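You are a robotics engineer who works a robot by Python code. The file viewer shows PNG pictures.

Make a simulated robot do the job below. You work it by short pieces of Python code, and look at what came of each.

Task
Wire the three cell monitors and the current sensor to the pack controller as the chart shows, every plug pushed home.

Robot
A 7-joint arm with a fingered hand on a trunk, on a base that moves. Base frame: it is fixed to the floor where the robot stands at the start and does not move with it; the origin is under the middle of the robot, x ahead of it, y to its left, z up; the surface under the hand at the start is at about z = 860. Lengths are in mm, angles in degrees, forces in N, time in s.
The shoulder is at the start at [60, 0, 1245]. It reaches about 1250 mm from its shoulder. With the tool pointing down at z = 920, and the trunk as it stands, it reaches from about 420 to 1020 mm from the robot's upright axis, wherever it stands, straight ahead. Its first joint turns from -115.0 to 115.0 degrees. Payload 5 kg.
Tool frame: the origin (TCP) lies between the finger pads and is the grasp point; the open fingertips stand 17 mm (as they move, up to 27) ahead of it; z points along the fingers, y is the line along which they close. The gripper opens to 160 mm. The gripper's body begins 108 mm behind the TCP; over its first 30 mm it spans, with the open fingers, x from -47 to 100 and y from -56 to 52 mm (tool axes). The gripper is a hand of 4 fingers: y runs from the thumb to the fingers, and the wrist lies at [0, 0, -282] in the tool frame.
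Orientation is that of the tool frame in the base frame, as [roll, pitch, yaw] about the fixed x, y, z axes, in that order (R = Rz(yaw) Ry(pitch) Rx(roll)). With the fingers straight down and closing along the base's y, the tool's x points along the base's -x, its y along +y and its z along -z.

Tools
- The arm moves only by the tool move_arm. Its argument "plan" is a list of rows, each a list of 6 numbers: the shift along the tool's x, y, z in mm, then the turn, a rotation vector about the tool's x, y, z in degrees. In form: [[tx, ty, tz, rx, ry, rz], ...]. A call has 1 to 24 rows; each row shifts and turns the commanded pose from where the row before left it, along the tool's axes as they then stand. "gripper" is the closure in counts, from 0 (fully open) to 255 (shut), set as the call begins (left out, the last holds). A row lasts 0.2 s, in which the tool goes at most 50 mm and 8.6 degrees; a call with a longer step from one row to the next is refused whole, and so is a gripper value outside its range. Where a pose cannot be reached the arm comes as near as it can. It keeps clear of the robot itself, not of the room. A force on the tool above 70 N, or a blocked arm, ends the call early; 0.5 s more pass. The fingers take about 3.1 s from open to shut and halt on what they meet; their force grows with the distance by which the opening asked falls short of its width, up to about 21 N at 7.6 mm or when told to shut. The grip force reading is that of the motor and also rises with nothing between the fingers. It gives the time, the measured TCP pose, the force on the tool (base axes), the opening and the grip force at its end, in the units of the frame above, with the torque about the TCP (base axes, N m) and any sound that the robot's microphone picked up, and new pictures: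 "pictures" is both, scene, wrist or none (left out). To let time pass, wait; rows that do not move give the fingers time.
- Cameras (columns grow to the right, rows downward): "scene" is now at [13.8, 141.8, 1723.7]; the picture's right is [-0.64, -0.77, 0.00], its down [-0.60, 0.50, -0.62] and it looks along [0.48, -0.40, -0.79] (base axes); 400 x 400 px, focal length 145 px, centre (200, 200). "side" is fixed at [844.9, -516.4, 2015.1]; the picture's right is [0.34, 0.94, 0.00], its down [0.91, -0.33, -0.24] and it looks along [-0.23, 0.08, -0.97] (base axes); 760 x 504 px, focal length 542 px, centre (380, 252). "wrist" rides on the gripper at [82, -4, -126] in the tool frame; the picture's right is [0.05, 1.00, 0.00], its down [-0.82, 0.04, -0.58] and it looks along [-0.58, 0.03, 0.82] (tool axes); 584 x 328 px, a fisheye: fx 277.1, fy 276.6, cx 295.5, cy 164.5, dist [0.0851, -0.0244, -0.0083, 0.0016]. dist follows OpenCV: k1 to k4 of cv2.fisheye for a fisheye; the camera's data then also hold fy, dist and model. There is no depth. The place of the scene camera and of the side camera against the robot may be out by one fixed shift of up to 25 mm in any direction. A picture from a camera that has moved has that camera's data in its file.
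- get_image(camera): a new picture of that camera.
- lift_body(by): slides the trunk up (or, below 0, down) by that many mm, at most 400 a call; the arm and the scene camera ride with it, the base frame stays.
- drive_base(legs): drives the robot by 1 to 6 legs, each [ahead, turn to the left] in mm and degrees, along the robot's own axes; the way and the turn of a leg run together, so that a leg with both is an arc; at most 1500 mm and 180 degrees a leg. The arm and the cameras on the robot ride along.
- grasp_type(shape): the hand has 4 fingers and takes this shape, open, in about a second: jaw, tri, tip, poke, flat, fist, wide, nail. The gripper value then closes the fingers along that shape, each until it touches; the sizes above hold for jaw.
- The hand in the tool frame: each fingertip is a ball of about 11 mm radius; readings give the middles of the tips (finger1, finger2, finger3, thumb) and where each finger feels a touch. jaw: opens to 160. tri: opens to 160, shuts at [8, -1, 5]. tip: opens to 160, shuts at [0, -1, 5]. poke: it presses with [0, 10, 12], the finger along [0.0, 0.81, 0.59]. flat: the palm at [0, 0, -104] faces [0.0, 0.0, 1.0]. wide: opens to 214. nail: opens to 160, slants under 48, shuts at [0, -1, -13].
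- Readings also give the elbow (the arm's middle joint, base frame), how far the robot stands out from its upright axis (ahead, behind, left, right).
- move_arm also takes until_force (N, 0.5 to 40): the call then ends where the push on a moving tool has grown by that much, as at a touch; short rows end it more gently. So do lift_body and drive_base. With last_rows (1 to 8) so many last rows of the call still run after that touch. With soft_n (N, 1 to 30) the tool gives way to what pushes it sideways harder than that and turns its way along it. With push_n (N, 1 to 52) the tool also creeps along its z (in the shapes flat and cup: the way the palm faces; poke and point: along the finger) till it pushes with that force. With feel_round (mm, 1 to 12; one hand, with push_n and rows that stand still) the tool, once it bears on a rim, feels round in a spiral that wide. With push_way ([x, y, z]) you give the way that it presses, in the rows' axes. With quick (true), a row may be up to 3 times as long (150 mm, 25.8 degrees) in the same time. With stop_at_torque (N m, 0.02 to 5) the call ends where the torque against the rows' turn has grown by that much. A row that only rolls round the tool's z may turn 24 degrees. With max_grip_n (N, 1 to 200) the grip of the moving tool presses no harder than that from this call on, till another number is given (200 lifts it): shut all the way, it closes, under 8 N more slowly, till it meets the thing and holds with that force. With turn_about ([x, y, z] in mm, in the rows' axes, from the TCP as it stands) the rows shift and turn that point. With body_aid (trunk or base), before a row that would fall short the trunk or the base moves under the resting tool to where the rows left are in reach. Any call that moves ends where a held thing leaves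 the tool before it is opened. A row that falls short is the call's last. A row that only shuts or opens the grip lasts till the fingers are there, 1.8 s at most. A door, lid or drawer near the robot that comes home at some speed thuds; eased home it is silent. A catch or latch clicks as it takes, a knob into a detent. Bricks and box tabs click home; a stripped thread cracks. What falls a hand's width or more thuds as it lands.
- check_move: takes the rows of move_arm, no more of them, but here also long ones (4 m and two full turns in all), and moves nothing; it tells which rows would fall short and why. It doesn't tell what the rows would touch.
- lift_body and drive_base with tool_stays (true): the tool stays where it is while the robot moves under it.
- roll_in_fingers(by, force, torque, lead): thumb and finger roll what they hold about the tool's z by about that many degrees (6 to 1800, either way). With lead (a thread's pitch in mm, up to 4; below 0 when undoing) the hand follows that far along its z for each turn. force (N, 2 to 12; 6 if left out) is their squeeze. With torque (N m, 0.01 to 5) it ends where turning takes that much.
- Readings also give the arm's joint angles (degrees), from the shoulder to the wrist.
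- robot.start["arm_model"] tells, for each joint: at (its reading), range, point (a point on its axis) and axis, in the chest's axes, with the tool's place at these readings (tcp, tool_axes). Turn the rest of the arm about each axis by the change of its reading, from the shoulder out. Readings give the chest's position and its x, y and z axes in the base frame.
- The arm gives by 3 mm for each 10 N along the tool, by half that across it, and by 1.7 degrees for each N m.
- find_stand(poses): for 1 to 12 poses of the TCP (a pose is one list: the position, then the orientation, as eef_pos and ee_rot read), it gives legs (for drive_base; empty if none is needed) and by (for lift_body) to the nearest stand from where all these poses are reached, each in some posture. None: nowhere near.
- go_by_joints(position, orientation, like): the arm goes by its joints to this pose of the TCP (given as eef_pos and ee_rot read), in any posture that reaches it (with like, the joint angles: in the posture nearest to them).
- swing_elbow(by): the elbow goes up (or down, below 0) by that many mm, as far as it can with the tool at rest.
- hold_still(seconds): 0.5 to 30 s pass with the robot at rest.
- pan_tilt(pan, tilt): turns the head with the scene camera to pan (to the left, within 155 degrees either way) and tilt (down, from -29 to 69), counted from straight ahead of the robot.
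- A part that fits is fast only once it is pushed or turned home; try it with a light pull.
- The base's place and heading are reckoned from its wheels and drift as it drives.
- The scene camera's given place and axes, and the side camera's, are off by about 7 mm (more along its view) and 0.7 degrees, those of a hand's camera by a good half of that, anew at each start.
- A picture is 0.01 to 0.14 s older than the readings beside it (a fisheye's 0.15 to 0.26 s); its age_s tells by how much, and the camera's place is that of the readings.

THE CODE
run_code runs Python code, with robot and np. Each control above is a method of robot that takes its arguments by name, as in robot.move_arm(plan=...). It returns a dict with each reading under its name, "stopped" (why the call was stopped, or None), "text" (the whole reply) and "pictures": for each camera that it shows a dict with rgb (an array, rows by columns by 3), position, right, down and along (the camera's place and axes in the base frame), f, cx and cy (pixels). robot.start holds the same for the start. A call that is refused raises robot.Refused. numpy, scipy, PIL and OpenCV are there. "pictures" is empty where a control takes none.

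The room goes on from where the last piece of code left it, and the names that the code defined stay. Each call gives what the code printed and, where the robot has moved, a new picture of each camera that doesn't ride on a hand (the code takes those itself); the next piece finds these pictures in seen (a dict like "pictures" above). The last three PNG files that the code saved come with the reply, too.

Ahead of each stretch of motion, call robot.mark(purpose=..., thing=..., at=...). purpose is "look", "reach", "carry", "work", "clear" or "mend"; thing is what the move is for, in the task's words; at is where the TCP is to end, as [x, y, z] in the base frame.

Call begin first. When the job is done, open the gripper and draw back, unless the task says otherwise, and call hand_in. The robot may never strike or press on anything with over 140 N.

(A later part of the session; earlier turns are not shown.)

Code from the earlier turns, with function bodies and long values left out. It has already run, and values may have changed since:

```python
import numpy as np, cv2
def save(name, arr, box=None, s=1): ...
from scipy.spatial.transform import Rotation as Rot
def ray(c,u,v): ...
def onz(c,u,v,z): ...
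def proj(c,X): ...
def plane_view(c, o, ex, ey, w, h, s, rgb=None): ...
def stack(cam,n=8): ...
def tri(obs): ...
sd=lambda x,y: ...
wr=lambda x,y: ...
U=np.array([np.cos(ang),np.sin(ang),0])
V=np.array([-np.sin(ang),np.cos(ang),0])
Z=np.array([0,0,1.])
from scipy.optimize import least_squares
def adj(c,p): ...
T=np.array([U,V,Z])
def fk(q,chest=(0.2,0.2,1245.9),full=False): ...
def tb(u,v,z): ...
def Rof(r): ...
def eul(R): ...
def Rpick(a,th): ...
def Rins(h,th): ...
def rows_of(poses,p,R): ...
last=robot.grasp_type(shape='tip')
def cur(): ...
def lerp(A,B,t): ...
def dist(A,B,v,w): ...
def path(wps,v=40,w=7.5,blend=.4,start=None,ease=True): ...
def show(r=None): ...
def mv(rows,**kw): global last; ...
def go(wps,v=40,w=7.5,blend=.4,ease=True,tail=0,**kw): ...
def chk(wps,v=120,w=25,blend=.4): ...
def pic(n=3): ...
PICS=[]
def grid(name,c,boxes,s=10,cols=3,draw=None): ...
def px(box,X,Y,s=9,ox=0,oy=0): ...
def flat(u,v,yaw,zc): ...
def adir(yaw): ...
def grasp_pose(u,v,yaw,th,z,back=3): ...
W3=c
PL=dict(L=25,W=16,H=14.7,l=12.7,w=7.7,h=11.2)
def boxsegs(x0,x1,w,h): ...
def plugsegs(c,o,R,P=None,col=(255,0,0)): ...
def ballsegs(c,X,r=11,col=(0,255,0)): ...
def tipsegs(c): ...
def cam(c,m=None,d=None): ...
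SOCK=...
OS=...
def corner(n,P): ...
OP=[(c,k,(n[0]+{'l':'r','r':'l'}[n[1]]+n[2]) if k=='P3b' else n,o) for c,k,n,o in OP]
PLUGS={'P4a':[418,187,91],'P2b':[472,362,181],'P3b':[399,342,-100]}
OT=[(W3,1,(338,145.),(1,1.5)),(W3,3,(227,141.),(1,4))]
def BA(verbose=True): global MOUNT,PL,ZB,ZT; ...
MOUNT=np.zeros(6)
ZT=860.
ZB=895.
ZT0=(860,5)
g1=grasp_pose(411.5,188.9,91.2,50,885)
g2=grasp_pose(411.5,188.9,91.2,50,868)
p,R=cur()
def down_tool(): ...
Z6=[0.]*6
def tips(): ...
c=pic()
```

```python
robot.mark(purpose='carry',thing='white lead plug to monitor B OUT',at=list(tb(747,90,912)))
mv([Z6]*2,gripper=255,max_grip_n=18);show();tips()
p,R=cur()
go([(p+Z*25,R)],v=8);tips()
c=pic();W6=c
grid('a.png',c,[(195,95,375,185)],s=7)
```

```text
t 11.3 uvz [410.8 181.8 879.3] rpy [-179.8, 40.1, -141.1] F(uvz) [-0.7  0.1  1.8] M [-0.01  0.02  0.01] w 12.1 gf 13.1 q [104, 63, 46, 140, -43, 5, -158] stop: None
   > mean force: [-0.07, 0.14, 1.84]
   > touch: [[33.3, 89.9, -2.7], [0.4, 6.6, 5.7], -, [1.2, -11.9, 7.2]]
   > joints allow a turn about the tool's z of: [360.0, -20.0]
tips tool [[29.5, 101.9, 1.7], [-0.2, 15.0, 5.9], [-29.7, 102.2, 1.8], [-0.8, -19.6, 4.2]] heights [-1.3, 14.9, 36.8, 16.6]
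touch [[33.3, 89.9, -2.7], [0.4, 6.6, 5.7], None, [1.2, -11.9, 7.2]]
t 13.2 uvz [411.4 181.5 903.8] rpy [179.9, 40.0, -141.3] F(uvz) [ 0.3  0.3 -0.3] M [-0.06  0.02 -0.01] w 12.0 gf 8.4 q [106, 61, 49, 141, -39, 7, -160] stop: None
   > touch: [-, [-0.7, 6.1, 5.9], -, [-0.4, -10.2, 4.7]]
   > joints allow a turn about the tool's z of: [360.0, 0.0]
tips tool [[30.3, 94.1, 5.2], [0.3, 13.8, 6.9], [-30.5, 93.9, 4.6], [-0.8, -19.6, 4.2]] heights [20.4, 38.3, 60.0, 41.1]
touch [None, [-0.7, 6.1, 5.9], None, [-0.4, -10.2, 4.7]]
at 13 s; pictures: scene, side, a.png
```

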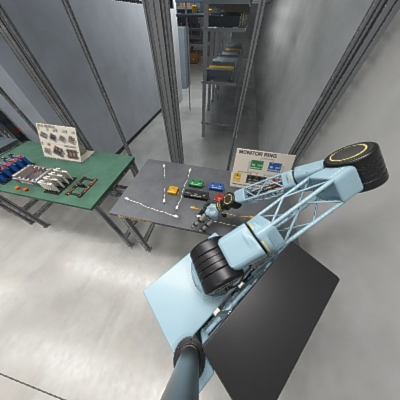

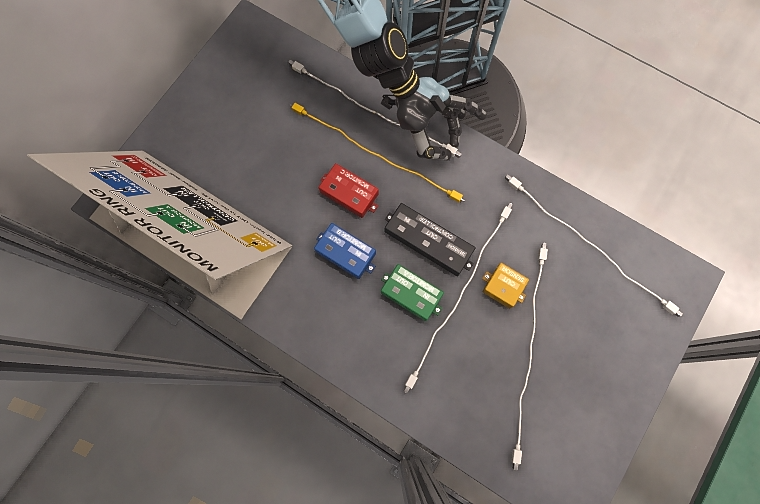

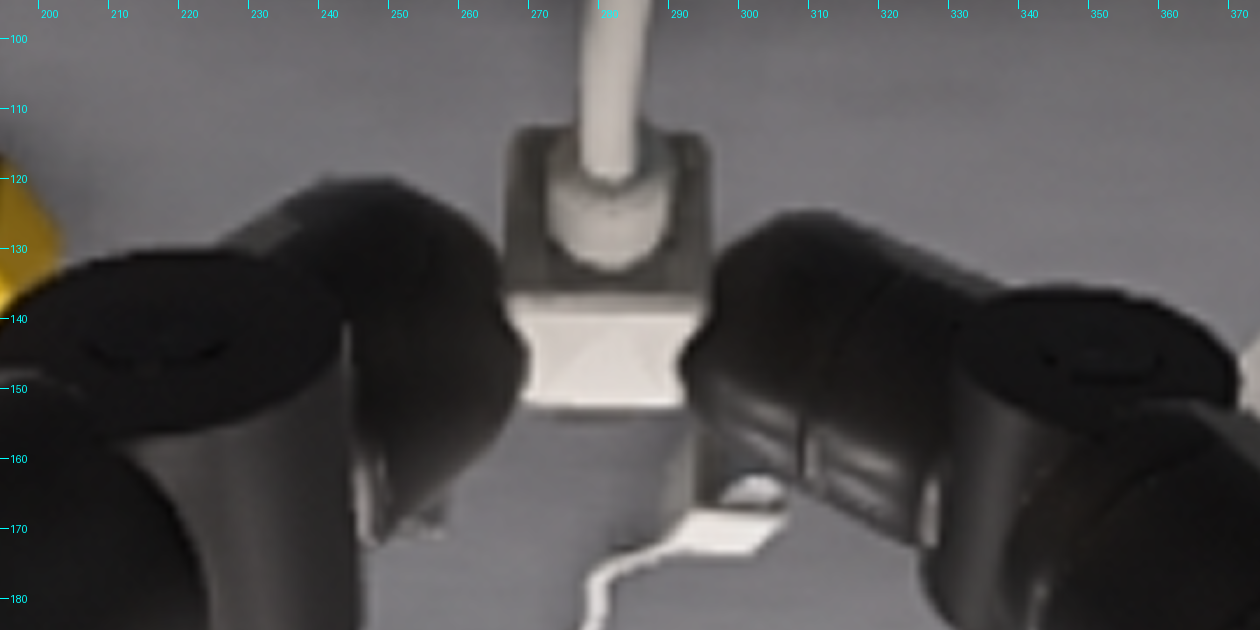

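```python
p,R=cur()
ps=chk([(p+Z*25+U*25,R),(tb(560,130,985),Rpick(V,85)),(tb(700,100,975),Rins(-V,60)),(tb(747,92,945),Rins(-V,50))],v=60,w=12)
go([(p+Z*25+U*20,R)],v=15,gripper=247,max_grip_n=200);tips()
```

```text
10 rows: every row is in reach
t 14.8 uvz [432.9 181.5 929.7] rpy [180.0, 40.0, -141.3] F(uvz) [-0.6 -0.6 -0.1] M [-0.    0.01  0.01] w 11.9 gf 9.0 q [107, 58, 52, 140, -23, 10, -172] stop: None
   > touch: [-, [0.4, 7.1, 6.3], -, [-0.8, -9.1, 4.2]]
   > joints allow a turn about the tool's z of: [360.0, 0.0]
tips tool [[30.3, 94.1, 5.2], [-0.2, 14.6, 6.0], [-30.5, 93.9, 4.6], [-0.8, -19.6, 4.2]] heights [46.2, 65.2, 85.8, 67.0]
touch [None, [0.4, 7.1, 6.3], None, [-0.8, -9.1, 4.2]]
at 15 s; pictures: scene, side
```

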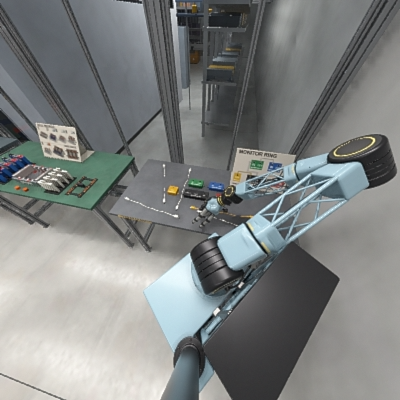

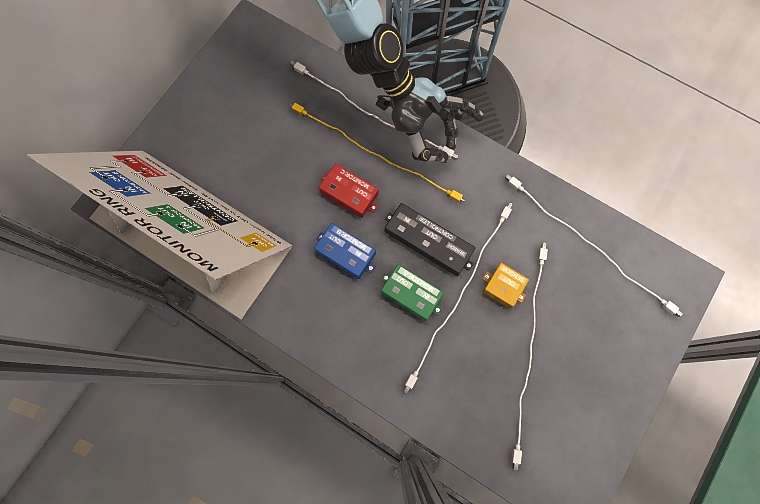

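```python
go([(tb(560,135,990),Rpick(V,85))],v=35,w=7,max_grip_n=6);tips()
c=pic();W7=c
save('a.png',c['rgb'],None,2)
grid('b.png',c,[(195,95,375,185)],s=7)
```

```text
t 16.8 uvz [558.8 133.4 988.4] rpy [179.8, 5.0, -142.9] F(uvz) [ 0.3  0.1 -0.4] M [0.04 0.04 0.  ] w 12.8 gf 2.7 q [78, 35, 38, 124, -32, 31, -144] stop: None
   > touch: [-, [0.0, 6.6, 6.0], -, [-0.4, -10.0, 3.9]]
   > joints allow a turn about the tool's z of: [360.0, -60.0]
tips tool [[30.1, 97.6, 3.1], [-0.2, 14.6, 6.0], [-29.7, 96.1, 3.2], [-0.8, -19.6, 4.2]] heights [123.0, 122.5, 128.1, 124.2]
touch [None, [0.0, 6.6, 6.0], None, [-0.4, -10.0, 3.9]]
at 17 s; pictures: scene, side, a.png, b.png
```

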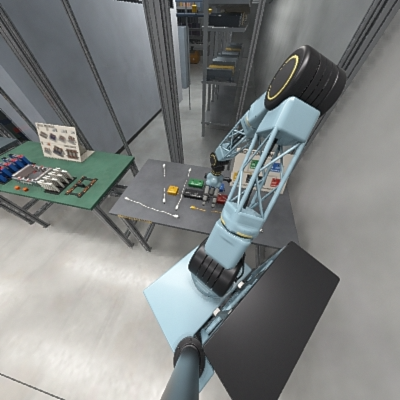

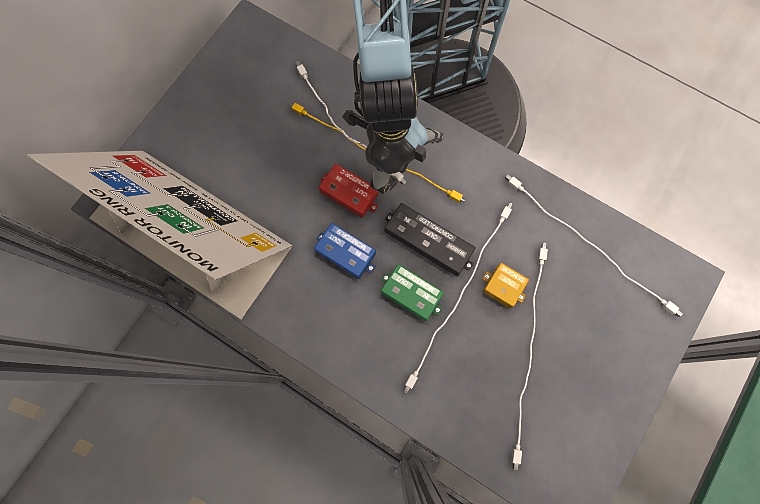

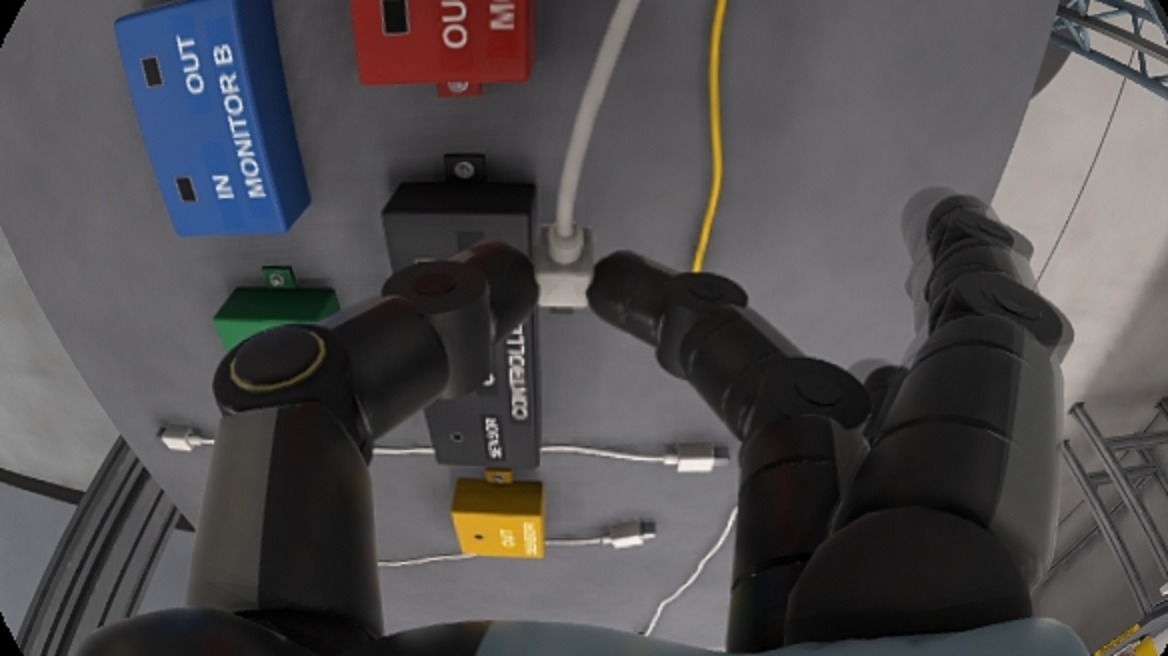

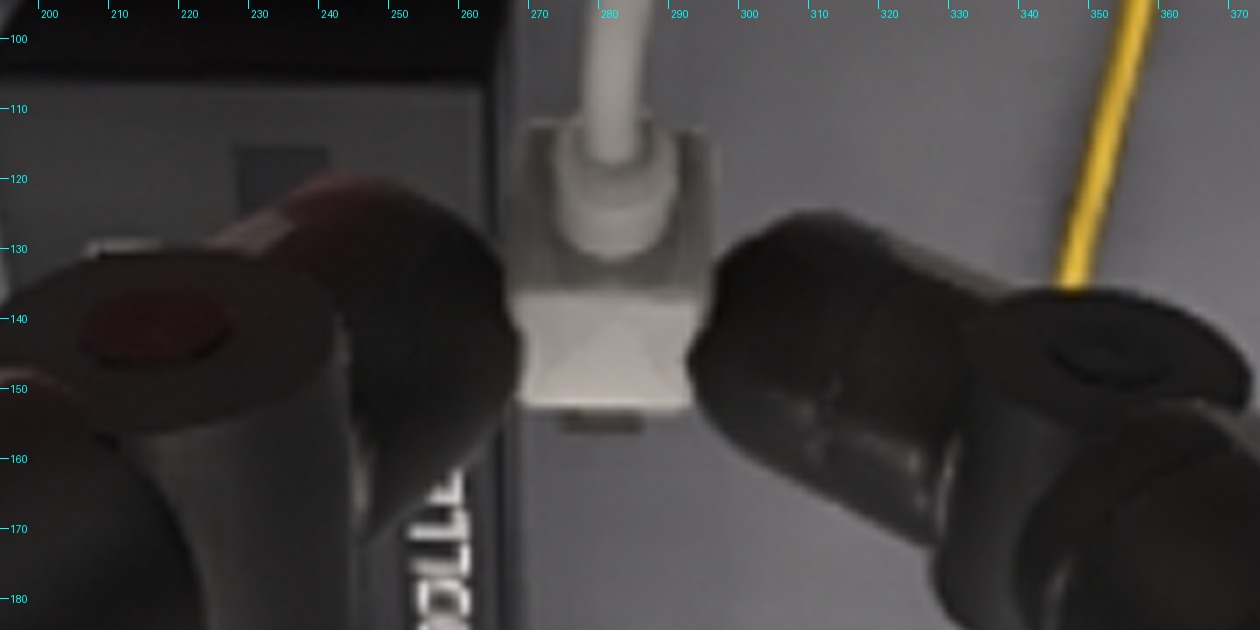

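```python
PICS.pop();W7=pic(4);c=cam(W7)
save('a.png',plane_view(c,tb(690,120,ZB),-V,-U,160,170,7))
grid('b.png',W7,[(245,100,315,170),(420,85,540,170)],s=7)
```

```text
at 17 s; pictures: a.png, b.png
```

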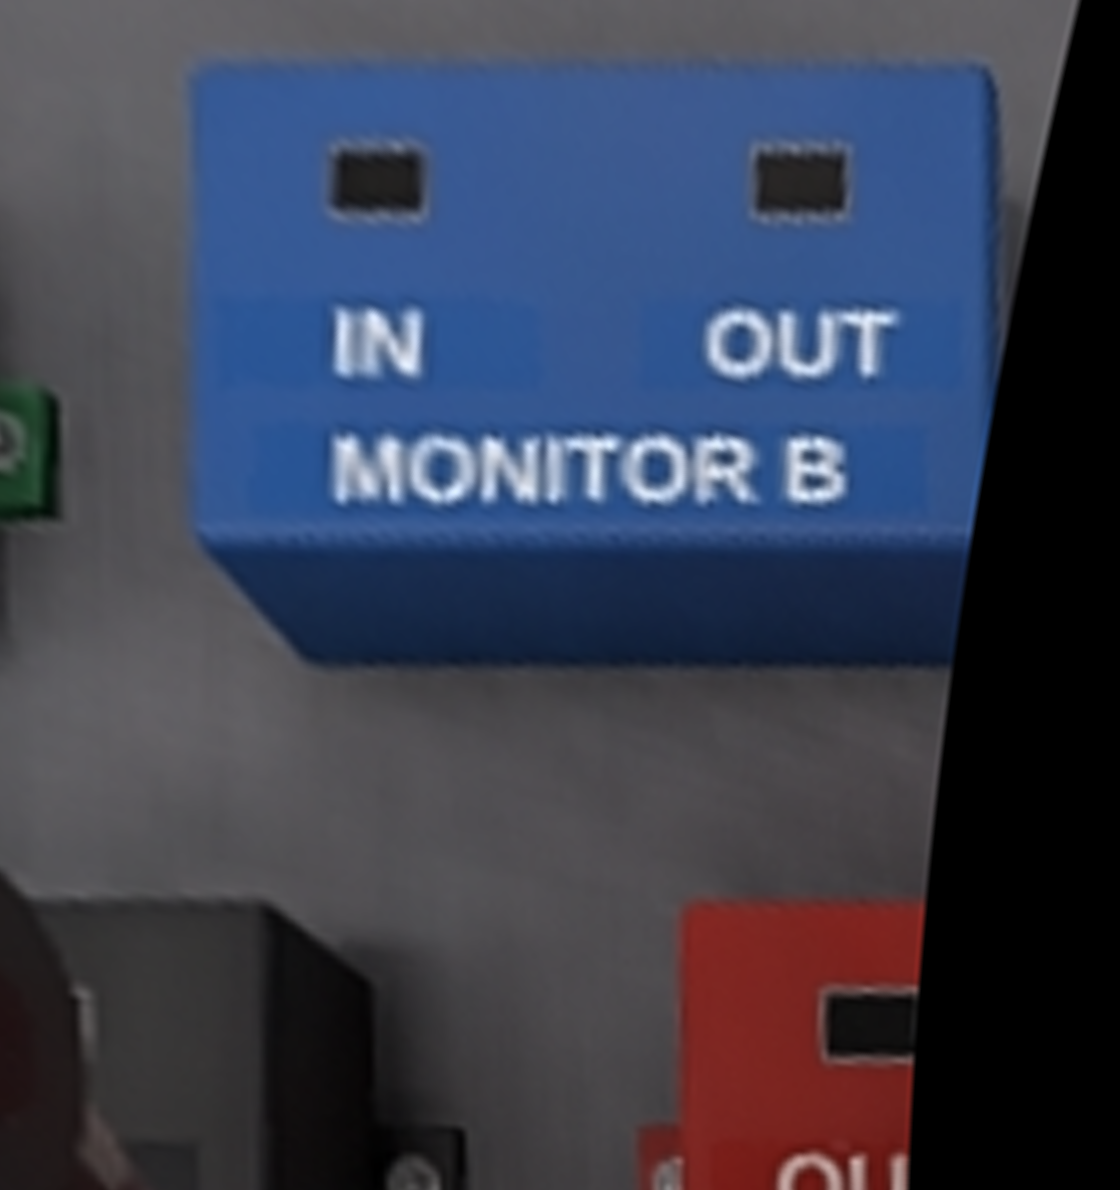

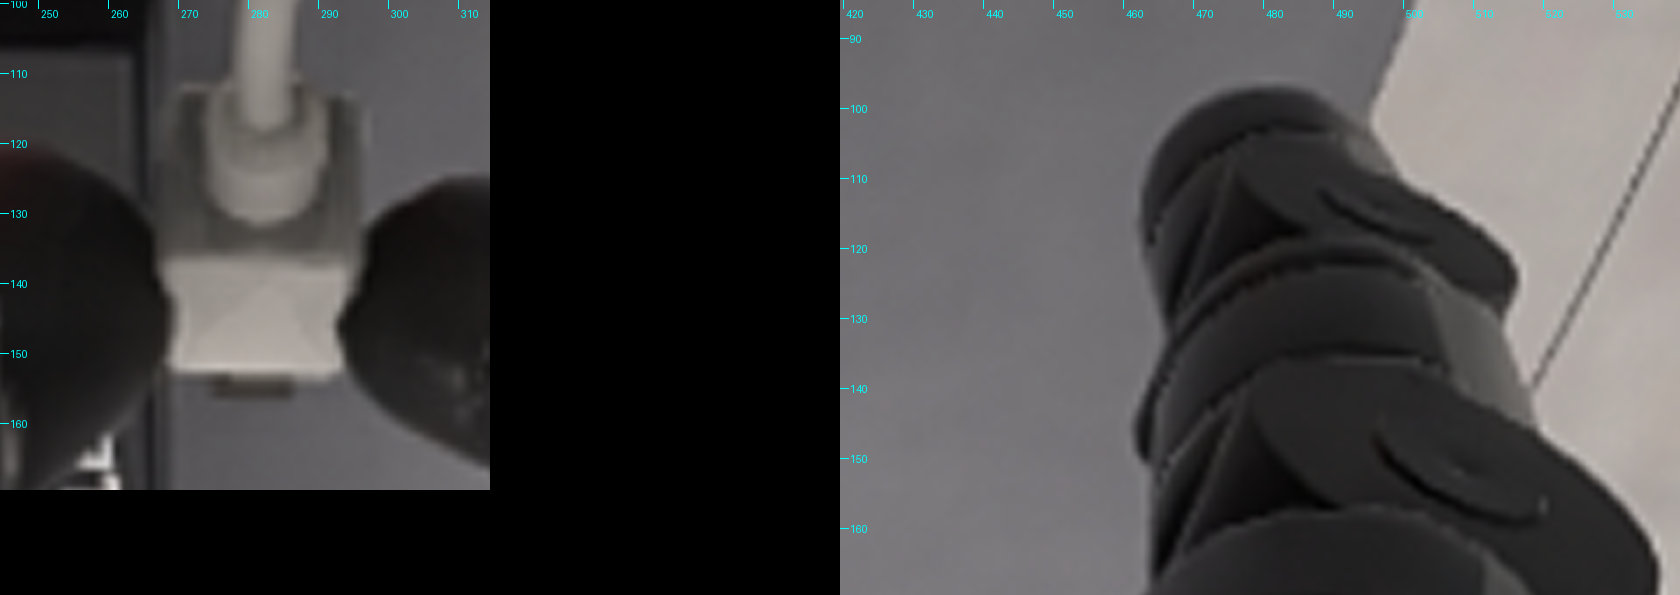

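```python
def rectpx(c,u,v,z=None): return tuple(proj(c,tb(u,v,ZB if z is None else z)))
OS+=[(W7,'B_OUT',rectpx(c,748.9,85.6)),(W7,'B_IN',rectpx(c,749.1,146.0))]
ZT0=(859.4,.7);BA()
# plug in the tool frame: centre o, axes (tip, left, up as it lay)
def nominal_inhand(th,o=None):
    t=np.radians(th);a=np.array([-np.sin(t),0,np.cos(t)]);n=np.array([-np.cos(t),0,-np.sin(t)])
    return (np.array([0,-2.5,5.])+3.5*a-7.5*n if o is None else o),np.array([a,np.cross(n,a),n]).T
def ins_pose(IH,u,v,h,hd,yaw=0,roll=0,pitch=0):
    # nose tip h above the box top at (u,v); hd = way the tool points; yaw about Z, roll about V, pitch about U
    o,Rp=IH;a=-Z;n=-hd;Rw=np.array([a,np.cross(n,a),n]).T
    Rw=Rot.from_rotvec(np.radians(Z*yaw+V*roll+U*pitch)).as_matrix()@Rw
    R=Rw@Rp.T;tip=o+Rp[:,0]*(PL['L']/2+PL['l'])
    return tb(u,v,ZB+h)-R@tip,R
IH=nominal_inhand(50)
hv=ins_pose(IH,SOCK['B_OUT'][0],SOCK['B_OUT'][1]-5,25,-V)
wp=[(tb(700,95,990),Rins(-V,30)),hv]
chk(wp,v=60,w=12)
go(wp,v=35,w=7,gripper=255,max_grip_n=200,tail=2);tips()
W8=pic(4)
save('a.png',W8['rgb'],None,2)
p,R=W8['tcp'];grid('b.png',W8,[(245,100,320,190)],s=11,draw=plugsegs(cam(W8),p+R@IH[0],R@IH[1]))
```

```text
0 K_IN [0.1 0.2]; 0 K_OUT [-0.2  0.1]; 0 K_S [ 0.1 -0. ]; 0 A_IN [ 0.1 -0.1]; 0 A_OUT [ 0.4 -0.3]; 0 B_IN [-0.   0.3]; 0 B_OUT [-0.2 -0. ]; 0 S [ 0. -0.]; 1 K_IN [0.3 0. ]; 1 K_OUT [ 0.2 -0. ]; 1 K_S [-0.1 -0. ]; 1 A_OUT [-0.6  0.2]; 1 A_IN [-0.2  0. ]; 2 K_IN [-0.3 -0.1]; 3 B_OUT [0.1 0.1]; 3 B_IN [ 0.1 -0.2]; 2 P4a rrt [-0.2  1.2]; 2 P4a flt [-0.5 -1. ]; 2 P3b rrt [ 1.1 -0.8]; tip [-1.1 -0.6]; tip [-0.9 -0.1]; 
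mount [ 3.89  3.03 -0.88  0.06  0.26  0.33] sd [0.87 1.03 1.35 0.15 0.22 0.2  0.62 1.08] zt 859.6 zb 892.6 {'L': np.float64(25.34), 'W': np.float64(15.61), 'H': np.float64(15.07), 'l': np.float64(12.62), 'w': np.float64(7.64), 'h': np.float64(11.47)}
{'K_IN': [627.8, 192.9], 'K_OUT': [627.8, 255.1], 'K_S': [628.2, 317.0], 'A_IN': [748.6, 315.3], 'A_OUT': [746.6, 255.2], 'B_IN': [747.9, 146.0], 'B_OUT': [748.0, 86.0], 'S': [628.2, 446.9], 'C_OUT': [631, 71], 'C_IN': [631, 11]}
{'P4a': [411.6, 188.9, 91.3], 'P2b': [466.2, 365.7, 181.7], 'P3b': [393.4, 348.0, -100.1]}
[[ 0.25  0.41  0.21 -0.06  0.04  0.01]
 [ 0.49 -0.36 -0.17  0.05  0.03 -0.02]
 [-0.74  0.18 -0.2   0.   -0.09  0.  ]
 [ 0.19 -0.13  0.15  0.01  0.03  0.02]]
5 rows: every row is in reach
t 20.1 uvz [747.2  95.1 949.1] rpy [180.0, -50.1, -142.1] F(uvz) [-0.5  0.1 -0.5] M [-0.02 -0.04  0.02] w 11.2 gf 9.5 q [38, 58, 10, 86, -58, 74, -123] stop: None
   > mean force: [0.0, -0.48, -0.15]
   > touch: [-, [0.1, 6.5, 6.3], -, [-0.3, -8.3, 4.8]]
   > joints allow a turn about the tool's z of: [360.0, -50.0]
tips tool [[30.3, 92.9, 4.7], [-0.5, 13.9, 5.9], [-29.5, 94.2, 4.3], [-0.1, -18.9, 3.4]] heights [109.7, 85.3, 64.1, 87.2]
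touch [None, [0.1, 6.5, 6.3], None, [-0.3, -8.3, 4.8]]
at 20 s; pictures: scene, side, a.png, b.png
```

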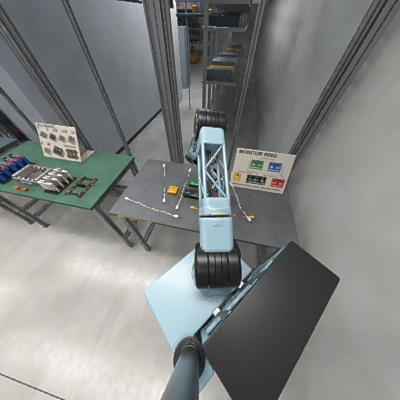

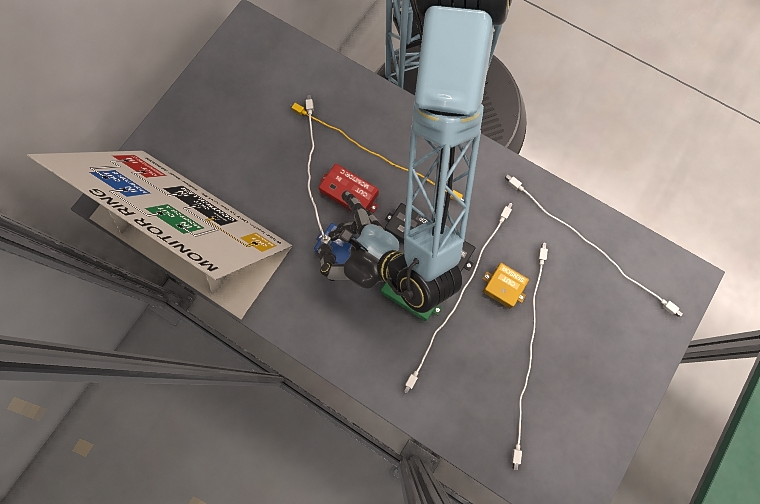

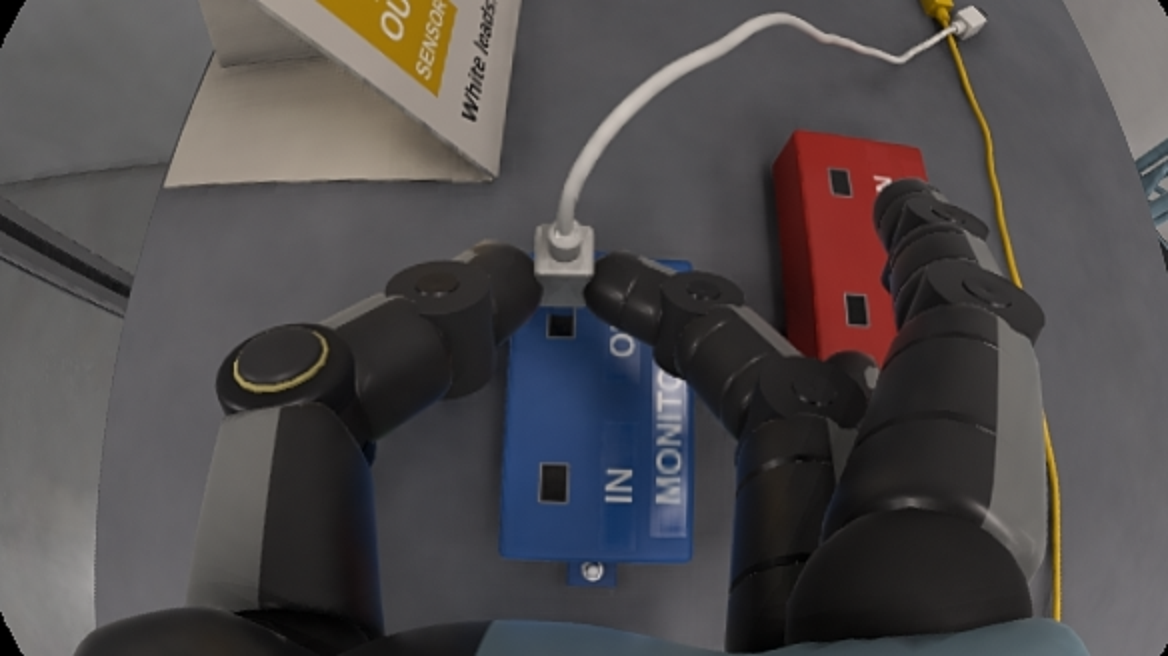

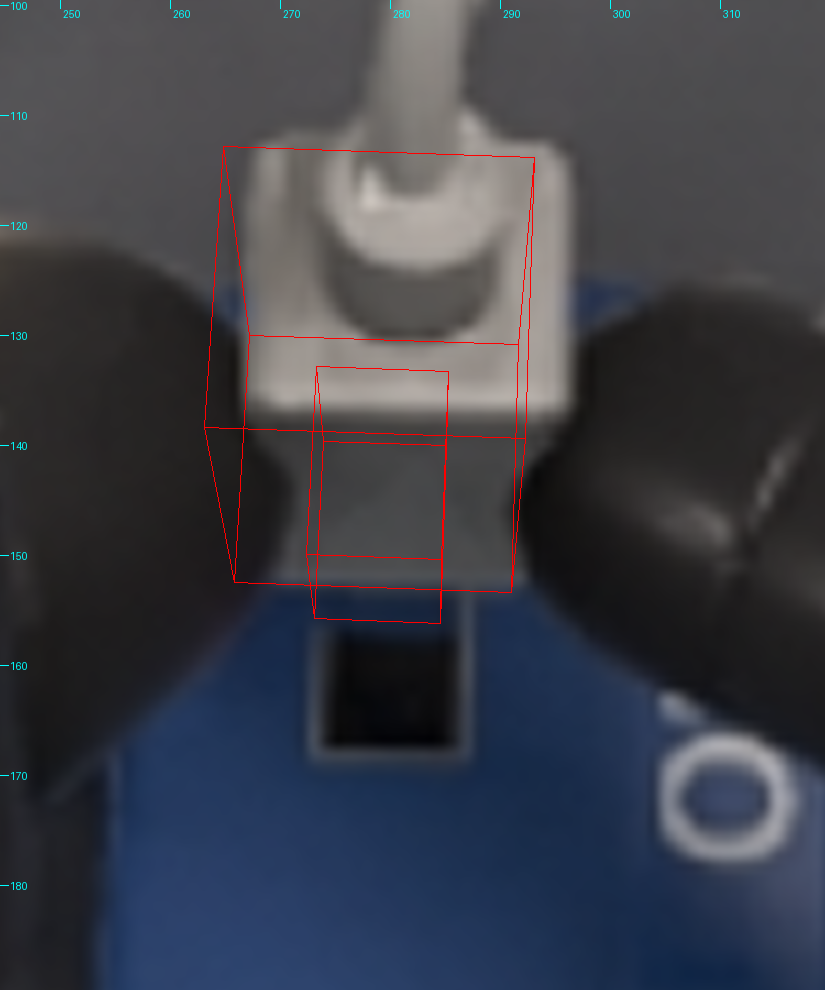

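```python
from scipy.ndimage import map_coordinates,gaussian_filter
def samp(img,q): return np.stack([map_coordinates(img[...,k],[q[...,1],q[...,0]],order=3,mode='nearest') for k in range(img.shape[2])],-1)
def fit_socket(c0,k,m=None,round_=False,sides='lrfb',guess=None,rad=3.):
    c=cam(c0);g=c['rgb'].astype(float).min(2,keepdims=True);u0,v0=guess or SOCK[k]
    def ring(du,dv):
        if round_:
            t=np.linspace(0,2*np.pi,40,endpoint=False);return np.stack([du*np.cos(t),du*np.sin(t)],1)
        t=np.linspace(-.8,.8,11);P=[]
        if 'l' in sides:P+=[(x*du,dv) for x in t]
        if 'r' in sides:P+=[(x*du,-dv) for x in t]
        if 'f' in sides:P+=[(-du,x*dv) for x in t]
        if 'b' in sides:P+=[(du,x*dv) for x in t]
        return np.array(P)
    G=gaussian_filter(g,(.5,.5,0))-gaussian_filter(g,(2,2,0))
    def score(u,v,du,dv):
        P=ring(du,dv)+[u,v];X=P[:,:1]*U+P[:,1:]*V+Z*ZB
        return map_coordinates(Gs,proj(c,X)[:,::-1].T,order=3,prefilter=False,mode='nearest').mean()
    from scipy.ndimage import spline_filter
    Gs=spline_filter(G[...,0]);du,dv=RIMR if round_ else RIM
    best=max((score(u0+a,v0+b,du,dv),u0+a,v0+b) for a in np.arange(-rad,rad+.1,.4) for b in np.arange(-rad,rad+.1,.4))
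    from scipy.optimize import minimize
    if m=='size':
        s=minimize(lambda x:-score(*x),[best[1],best[2],du,dv],method='Nelder-Mead',options=dict(initial_simplex=np.array([best[1],best[2],du,dv])+np.vstack([np.zeros(4),np.eye(4)*.3])))
    else: s=minimize(lambda x:-score(*x,du,dv),best[1:],method='Nelder-Mead',options=dict(initial_simplex=np.array(best[1:])+np.vstack([np.zeros(2),np.eye(2)*.3])))
    print(k,s.x.round(2),'score',round(-s.fun,1));return s.x
RIM=(4.95,6.7);RIMR=(3.6,3.6)
SOCK['C_OUT']=(628.5,75.5);SOCK['C_IN']=(628.5,15.5)
for k in('B_IN','C_OUT','C_IN'):fit_socket(W8,k,'size')
for k in('B_IN','B_OUT'):fit_socket(W7,k,'size')
def fit_inhand(c0,IH0,lines,P=None,prior=(1.2,1.5,1.2,5,5,5),name='b.png',box=(250,100,315,175)):
    # lines: (corner a, corner b, [picture points on that edge])
    P=P or PL;c=cam(c0);p,R=c0['tcp']
    def pose(x): return IH0[0]+IH0[1]@x[:3],IH0[1]@Rot.from_rotvec(np.radians(x[3:])).as_matrix()
    def res(x):
        o,Rp=pose(x);r=[]
        for a,b,qs in lines:
            A,B=proj(c,p+(o+np.array([corner(a,P),corner(b,P)])@Rp.T)@R.T);d=(B-A)/np.linalg.norm(B-A)
            r+=[((q[0]-A[0])*d[1]-(q[1]-A[1])*d[0])/.3 for q in qs]
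        return np.concatenate([r,x/np.array(prior)])
    s=least_squares(res,np.zeros(6));o,Rp=pose(s.x)
    print('shift/turn',s.x.round(2),'res px',(s.fun[:-6]*.3).round(1),'theta',round(np.degrees(np.arctan2(-Rp[0,0],Rp[2,0])),1),'nose tip',(o+Rp[:,0]*(P['L']/2+P['l'])).round(1),'pinch in plug frame',(Rp.T@(np.array([0,-2.5,5])-o)).round(1))
    grid(name,c0,[box],s=12,draw=plugsegs(c,p+R@o,R@Rp,P));return o,Rp
def Q(b,s,*ps): return [px(b,*p,s=s) for p in ps]
b=(245,100)
IH=fit_inhand(W8,nominal_inhand(50),[('rrb','rrt',Q(b,11,(248,170),(243,390))),('rlb','rlt',Q(b,11,(573,175),(573,390))),('rrb','rlb',Q(b,11,(300,131),(540,140))),('rrt','rlt',Q(b,11,(290,410),(530,411))),('frt','flt',Q(b,11,(300,590),(500,592))),('nrt','nlt',Q(b,11,(350,630),(440,631))),('mlt','nlt',Q(b,11,(461,615)))])
```

```text
B_IN [749.32 145.42   4.92   7.06] score 24.2
C_OUT [628.08  74.99   5.11   6.79] score 25.3
C_IN [628.1   14.78   5.06   7.1 ] score 20.8
B_IN [748.82 146.52   5.15   7.13] score 17.8
B_OUT [748.8   86.07   5.09   6.93] score 19.8
shift/turn [-1.65  1.55  0.12 -1.68 -2.45 -1.34] res px [-0.4 -0.2  0.4  0.3  0.1 -0.3 -0.   0.3 -0.2 -0.1  0.1  0.1  0. ] theta 52.5 nose tip [-16.7  -1.5  27.2] pinch in plug frame [-1.5 -1.8  7.4]
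at 20 s; pictures: b.png
```

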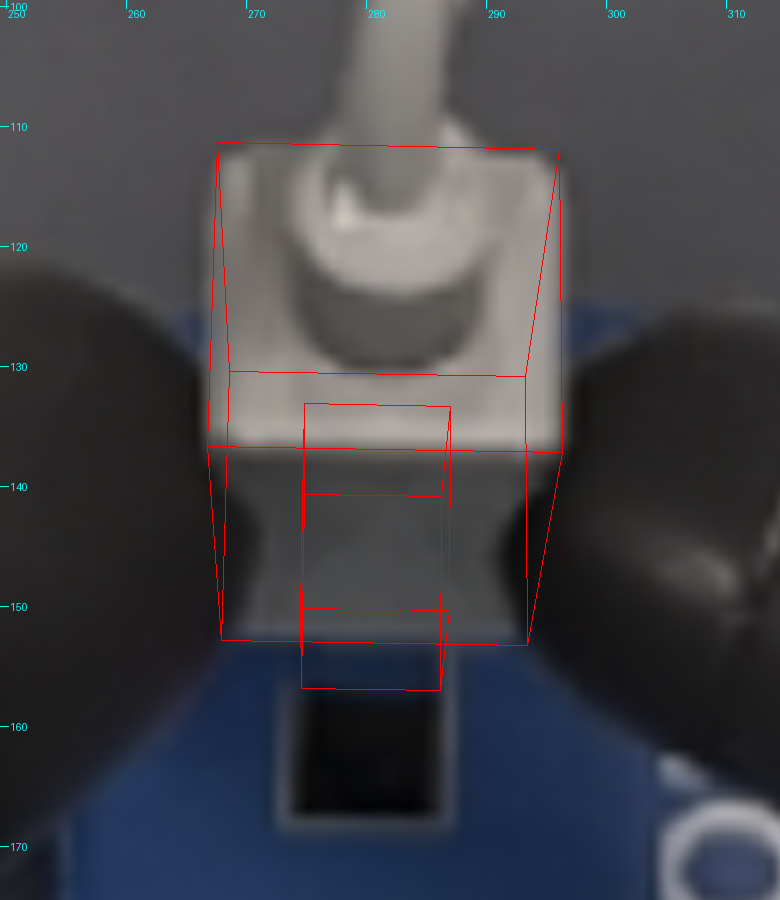

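```python
RIM=(5.05,7.0);PL['W']=15.9
s=fit_socket(W8,'B_OUT',sides='l'+'fb')
def fit_socket_part(c0,k,**kw): return fit_socket(c0,k,**kw)
tgt=(s[0],s[1])
print('predicted from B_IN',749.32,145.42-60.2)
if abs(s[0]-749.3)<1 and abs(s[1]-85.2)<1:
    P1=ins_pose(IH,*tgt,3,-V,yaw=-.7,roll=.7)
    p,R=P1;print('idle finger',(T@(p+R@np.array([-29.5,94.2,4.3]))).round(1))
    go([P1],v=10,w=3,tail=1);tips()
    W9=pic(3);p,R=W9['tcp'];c=cam(W9)
    def socksegs(c,u,v,d=RIM,col=(0,255,0)):
        return [(proj(c,np.array([tb(u+a*d[0],v+b*d[1],ZB) for a,b in[(1,1),(1,-1),(-1,-1),(-1,1),(1,1)]])),col)]
    s2=fit_socket(W9,'B_IN')
    grid('a.png',W9,[(250,100,315,175)],s=12,draw=plugsegs(c,p+R@IH[0],R@IH[1])+socksegs(c,s2[0],s2[1]-60.2))
    grid('b.png',W9,[(250,100,315,175)],s=12)
    print('nose tip',(T@(p+R@(IH[0]+IH[1][:,0]*(PL['L']/2+PL['l'])))).round(2),'axes',(T@R@IH[1]).round(3))
```

```text
B_OUT [749.23  84.72] score 15.7
predicted from B_IN 749.32 85.21999999999998
idle finger [654.9 114.7 902.8]
t 21.7 uvz [747.3  95.7 926.6] rpy [176.9, -52.3, -142.5] F(uvz) [ 1.2  0.6 -0.8] M [-0.02  0.   -0.01] w 11.2 gf 9.7 q [38, 62, 9, 81, -56, 78, -124] stop: None
   > touch: [-, [0.2, 7.4, 6.3], -, [-0.2, -8.9, 4.4]]
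   > joints allow a turn about the tool's z of: [360.0, -50.0]
tips tool [[30.3, 92.9, 4.7], [-0.5, 13.9, 5.9], [-30.0, 94.9, 5.5], [-0.1, -18.9, 3.4]] heights [91.2, 63.5, 43.0, 64.2]
touch [None, [0.2, 7.4, 6.3], None, [-0.2, -8.9, 4.4]]
B_IN [750.15 145.39] score 20.3
nose tip [747.31  84.31 896.68] axes [[-0.01  -1.     0.013]
 [ 0.003  0.013  1.   ]
 [-1.     0.01   0.003]]
at 22 s; pictures: scene, side, a.png, b.png
```

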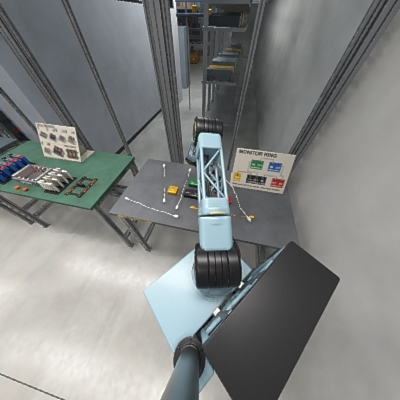

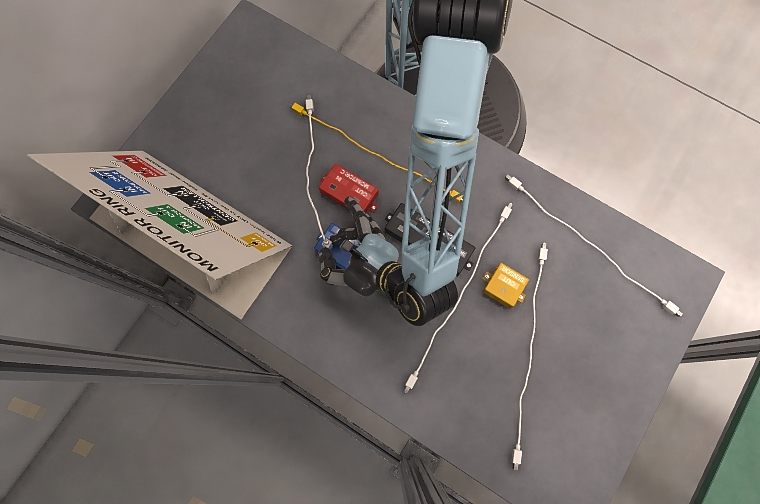

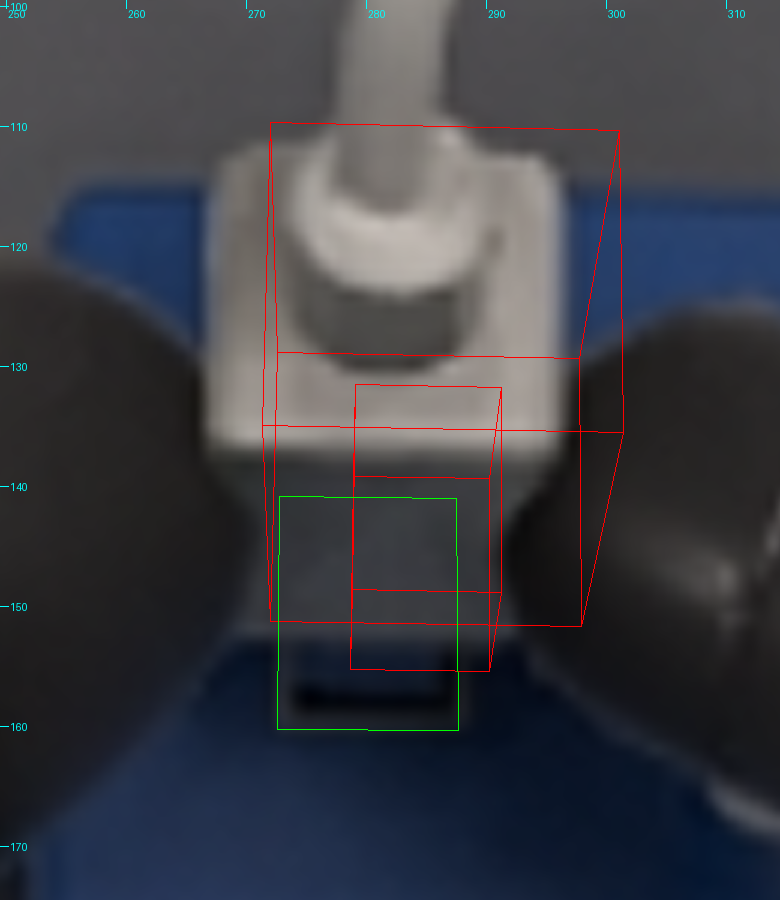

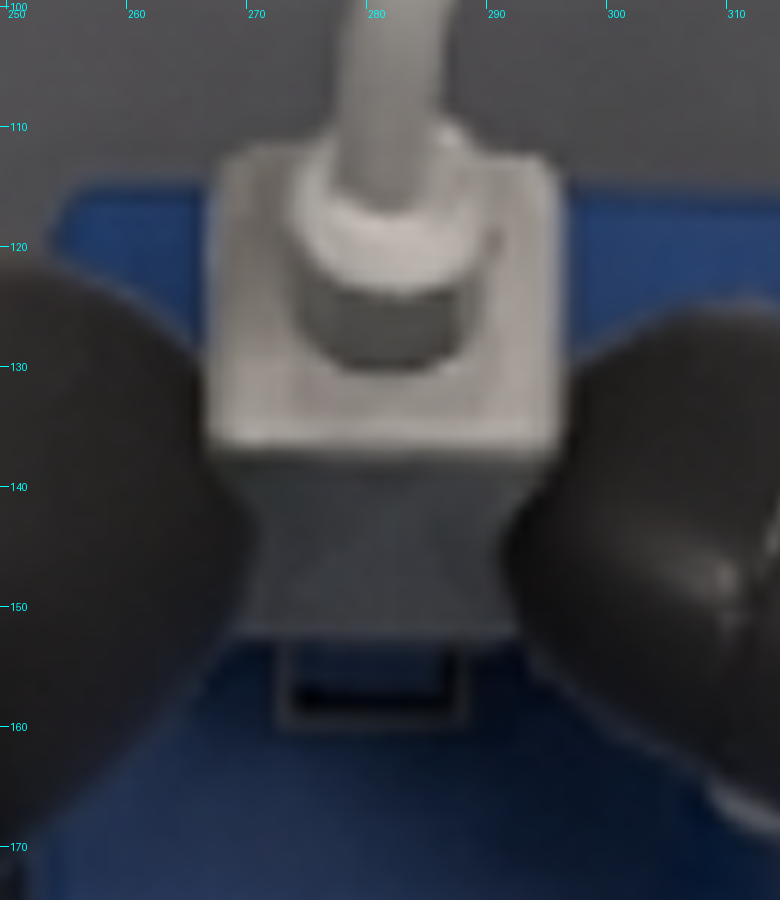

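```python
print(np.array([np.concatenate([c['tcp'][1].T@(c['position']-c['tcp'][0]),c['tcp'][1].T@c['right'],c['tcp'][1].T@c['along']]) for c in PICS]).round(3))
robot.mark(purpose='work',thing='white lead plug into monitor B OUT',at=list(cur()[0]-Z*16))
def step(d,n=1,**kw):
    R=cur()[1];r=[float(x) for x in R.T@np.array(d,float)/n]+[0.,0.,0.]
    mv([r]*n+[Z6]*kw.pop('tail',0),**kw);show();return last
z0=cur()[0][2]
step(-Z*16.5,11,until_force=5);tips();print('down',z0-cur()[0][2])
W10=pic(2);grid('b.png',W10,[(240,95,325,180)],s=10)
```

```text
[[ 8.22950e+01 -3.14400e+00 -1.26700e+02  5.40000e-02  9.99000e-01
   1.00000e-03 -5.77000e-01  3.10000e-02  8.16000e-01]
 [ 8.13850e+01 -3.84700e+00 -1.25341e+02  5.40000e-02  9.99000e-01
  -2.00000e-03 -5.78000e-01  3.30000e-02  8.15000e-01]
 [ 8.14180e+01 -2.36800e+00 -1.26075e+02  5.10000e-02  9.99000e-01
  -1.00000e-03 -5.77000e-01  3.00000e-02  8.16000e-01]
 [ 8.13740e+01 -2.88300e+00 -1.24860e+02  5.20000e-02  9.99000e-01
   1.00000e-03 -5.77000e-01  3.00000e-02  8.16000e-01]
 [ 8.12240e+01 -2.85200e+00 -1.24924e+02  5.10000e-02  9.99000e-01
  -0.00000e+00 -5.75000e-01  3.00000e-02  8.17000e-01]
 [ 8.12200e+01 -2.42800e+00 -1.25986e+02  5.20000e-02  9.99000e-01
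   3.00000e-03 -5.77000e-01  2.80000e-02  8.16000e-01]
 [ 8.00670e+01 -2.17000e+00 -1.27472e+02  5.40000e-02  9.99000e-01
  -0.00000e+00 -5.75000e-01  3.10000e-02  8.17000e-01]
 [ 8.25200e+01 -1.87900e+00 -1.26890e+02  5.20000e-02  9.99000e-01
  -3.00000e-03 -5.75000e-01  3.20000e-02  8.18000e-01]
 [ 8.22240e+01 -3.79800e+00 -1.27193e+02  5.00000e-02  9.99000e-01
   1.00000e-03 -5.78000e-01  2.80000e-02  8.16000e-01]]
t 24.2 uvz [747.5  96.5 916.7] rpy [177.1, -52.3, -142.7] F(uvz) [-0.3 -0.7  1.4] M [-0.02 -0.02  0.01] w 11.8 gf 21.5 q [38, 63, 9, 80, -56, 77, -124] stop: stopped in row 8: the force on the tool changed by as much as was asked; the commanded pose now lies on the row's line, as far along as the tool got
   > touch: [-, [0.1, 6.7, 5.3], -, [0.3, -9.1, 4.0]]
   > joints allow a turn about the tool's z of: [360.0, -50.0]
   > stopped in row 8: the force on the tool changed by as much as was asked; the commanded pose now lies on the row's line, as far along as the tool got
tips tool [[30.3, 95.1, 4.9], [-0.5, 13.9, 5.9], [-30.0, 94.9, 5.5], [-0.1, -18.9, 3.4]] heights [81.0, 53.5, 32.9, 54.3]
touch [None, [0.1, 6.7, 5.3], None, [0.3, -9.1, 4.0]]
down 9.899999999999977
at 24 s; pictures: scene, side, b.png
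```

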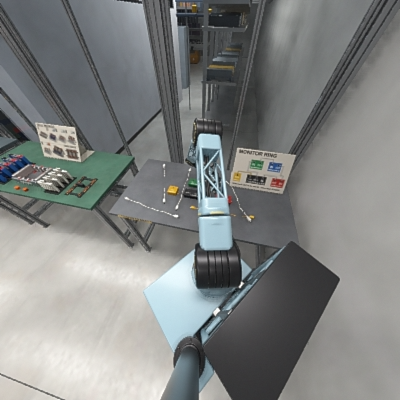

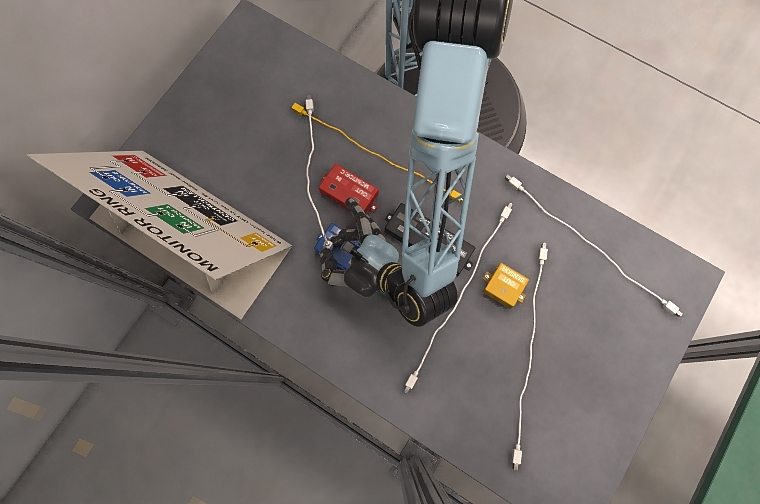

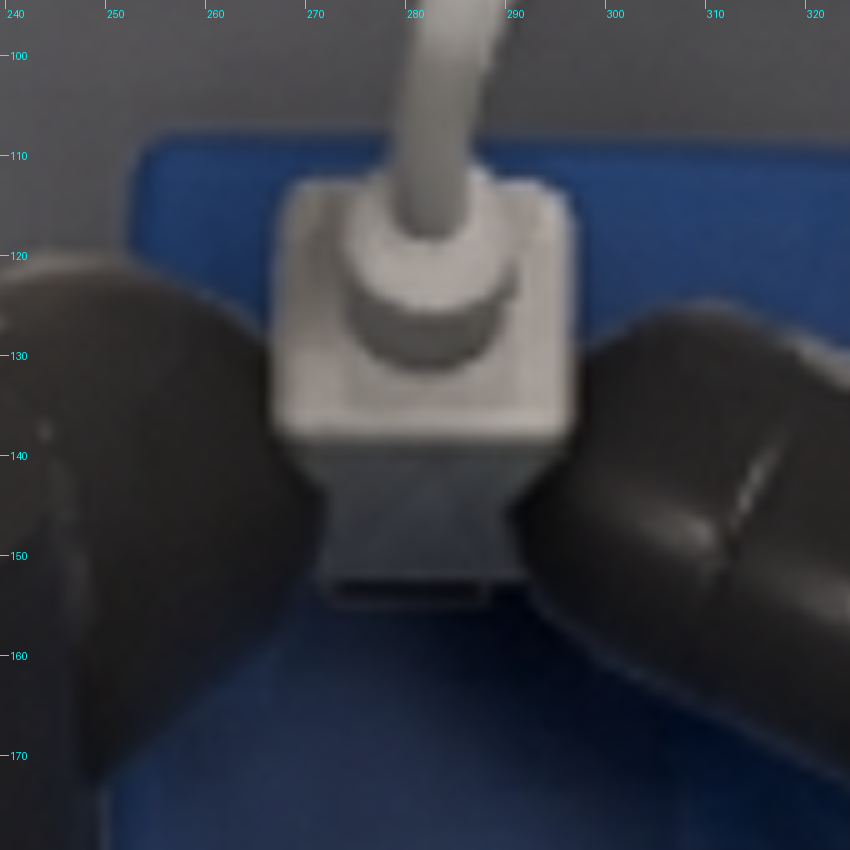

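```python
step(-Z*10,10,until_force=18);tips();print('down',z0-cur()[0][2])
W11=pic(2);grid('b.png',W11,[(240,95,325,180)],s=10)
```

```text
t 26.5 uvz [747.   97.3 914.5] rpy [177.3, -52.4, -142.9] F(uvz) [-0.3  2.2 15.1] M [-0.11 -0.05  0.02] w 12.6 gf 21.4 q [37, 64, 9, 80, -56, 77, -123] stop: None
   > touch: [-, [0.3, 7.1, 4.4], -, [-0.5, -9.0, 3.9]]
   > joints allow a turn about the tool's z of: [360.0, -50.0]
tips tool [[30.8, 94.0, 4.9], [-0.5, 13.9, 5.9], [-30.2, 94.2, 5.0], [-0.5, -17.6, 2.9]] heights [79.0, 51.3, 30.6, 52.2]
touch [None, [0.3, 7.1, 4.4], None, [-0.5, -9.0, 3.9]]
down 12.100000000000023
at 27 s; pictures: scene, side, b.png
```

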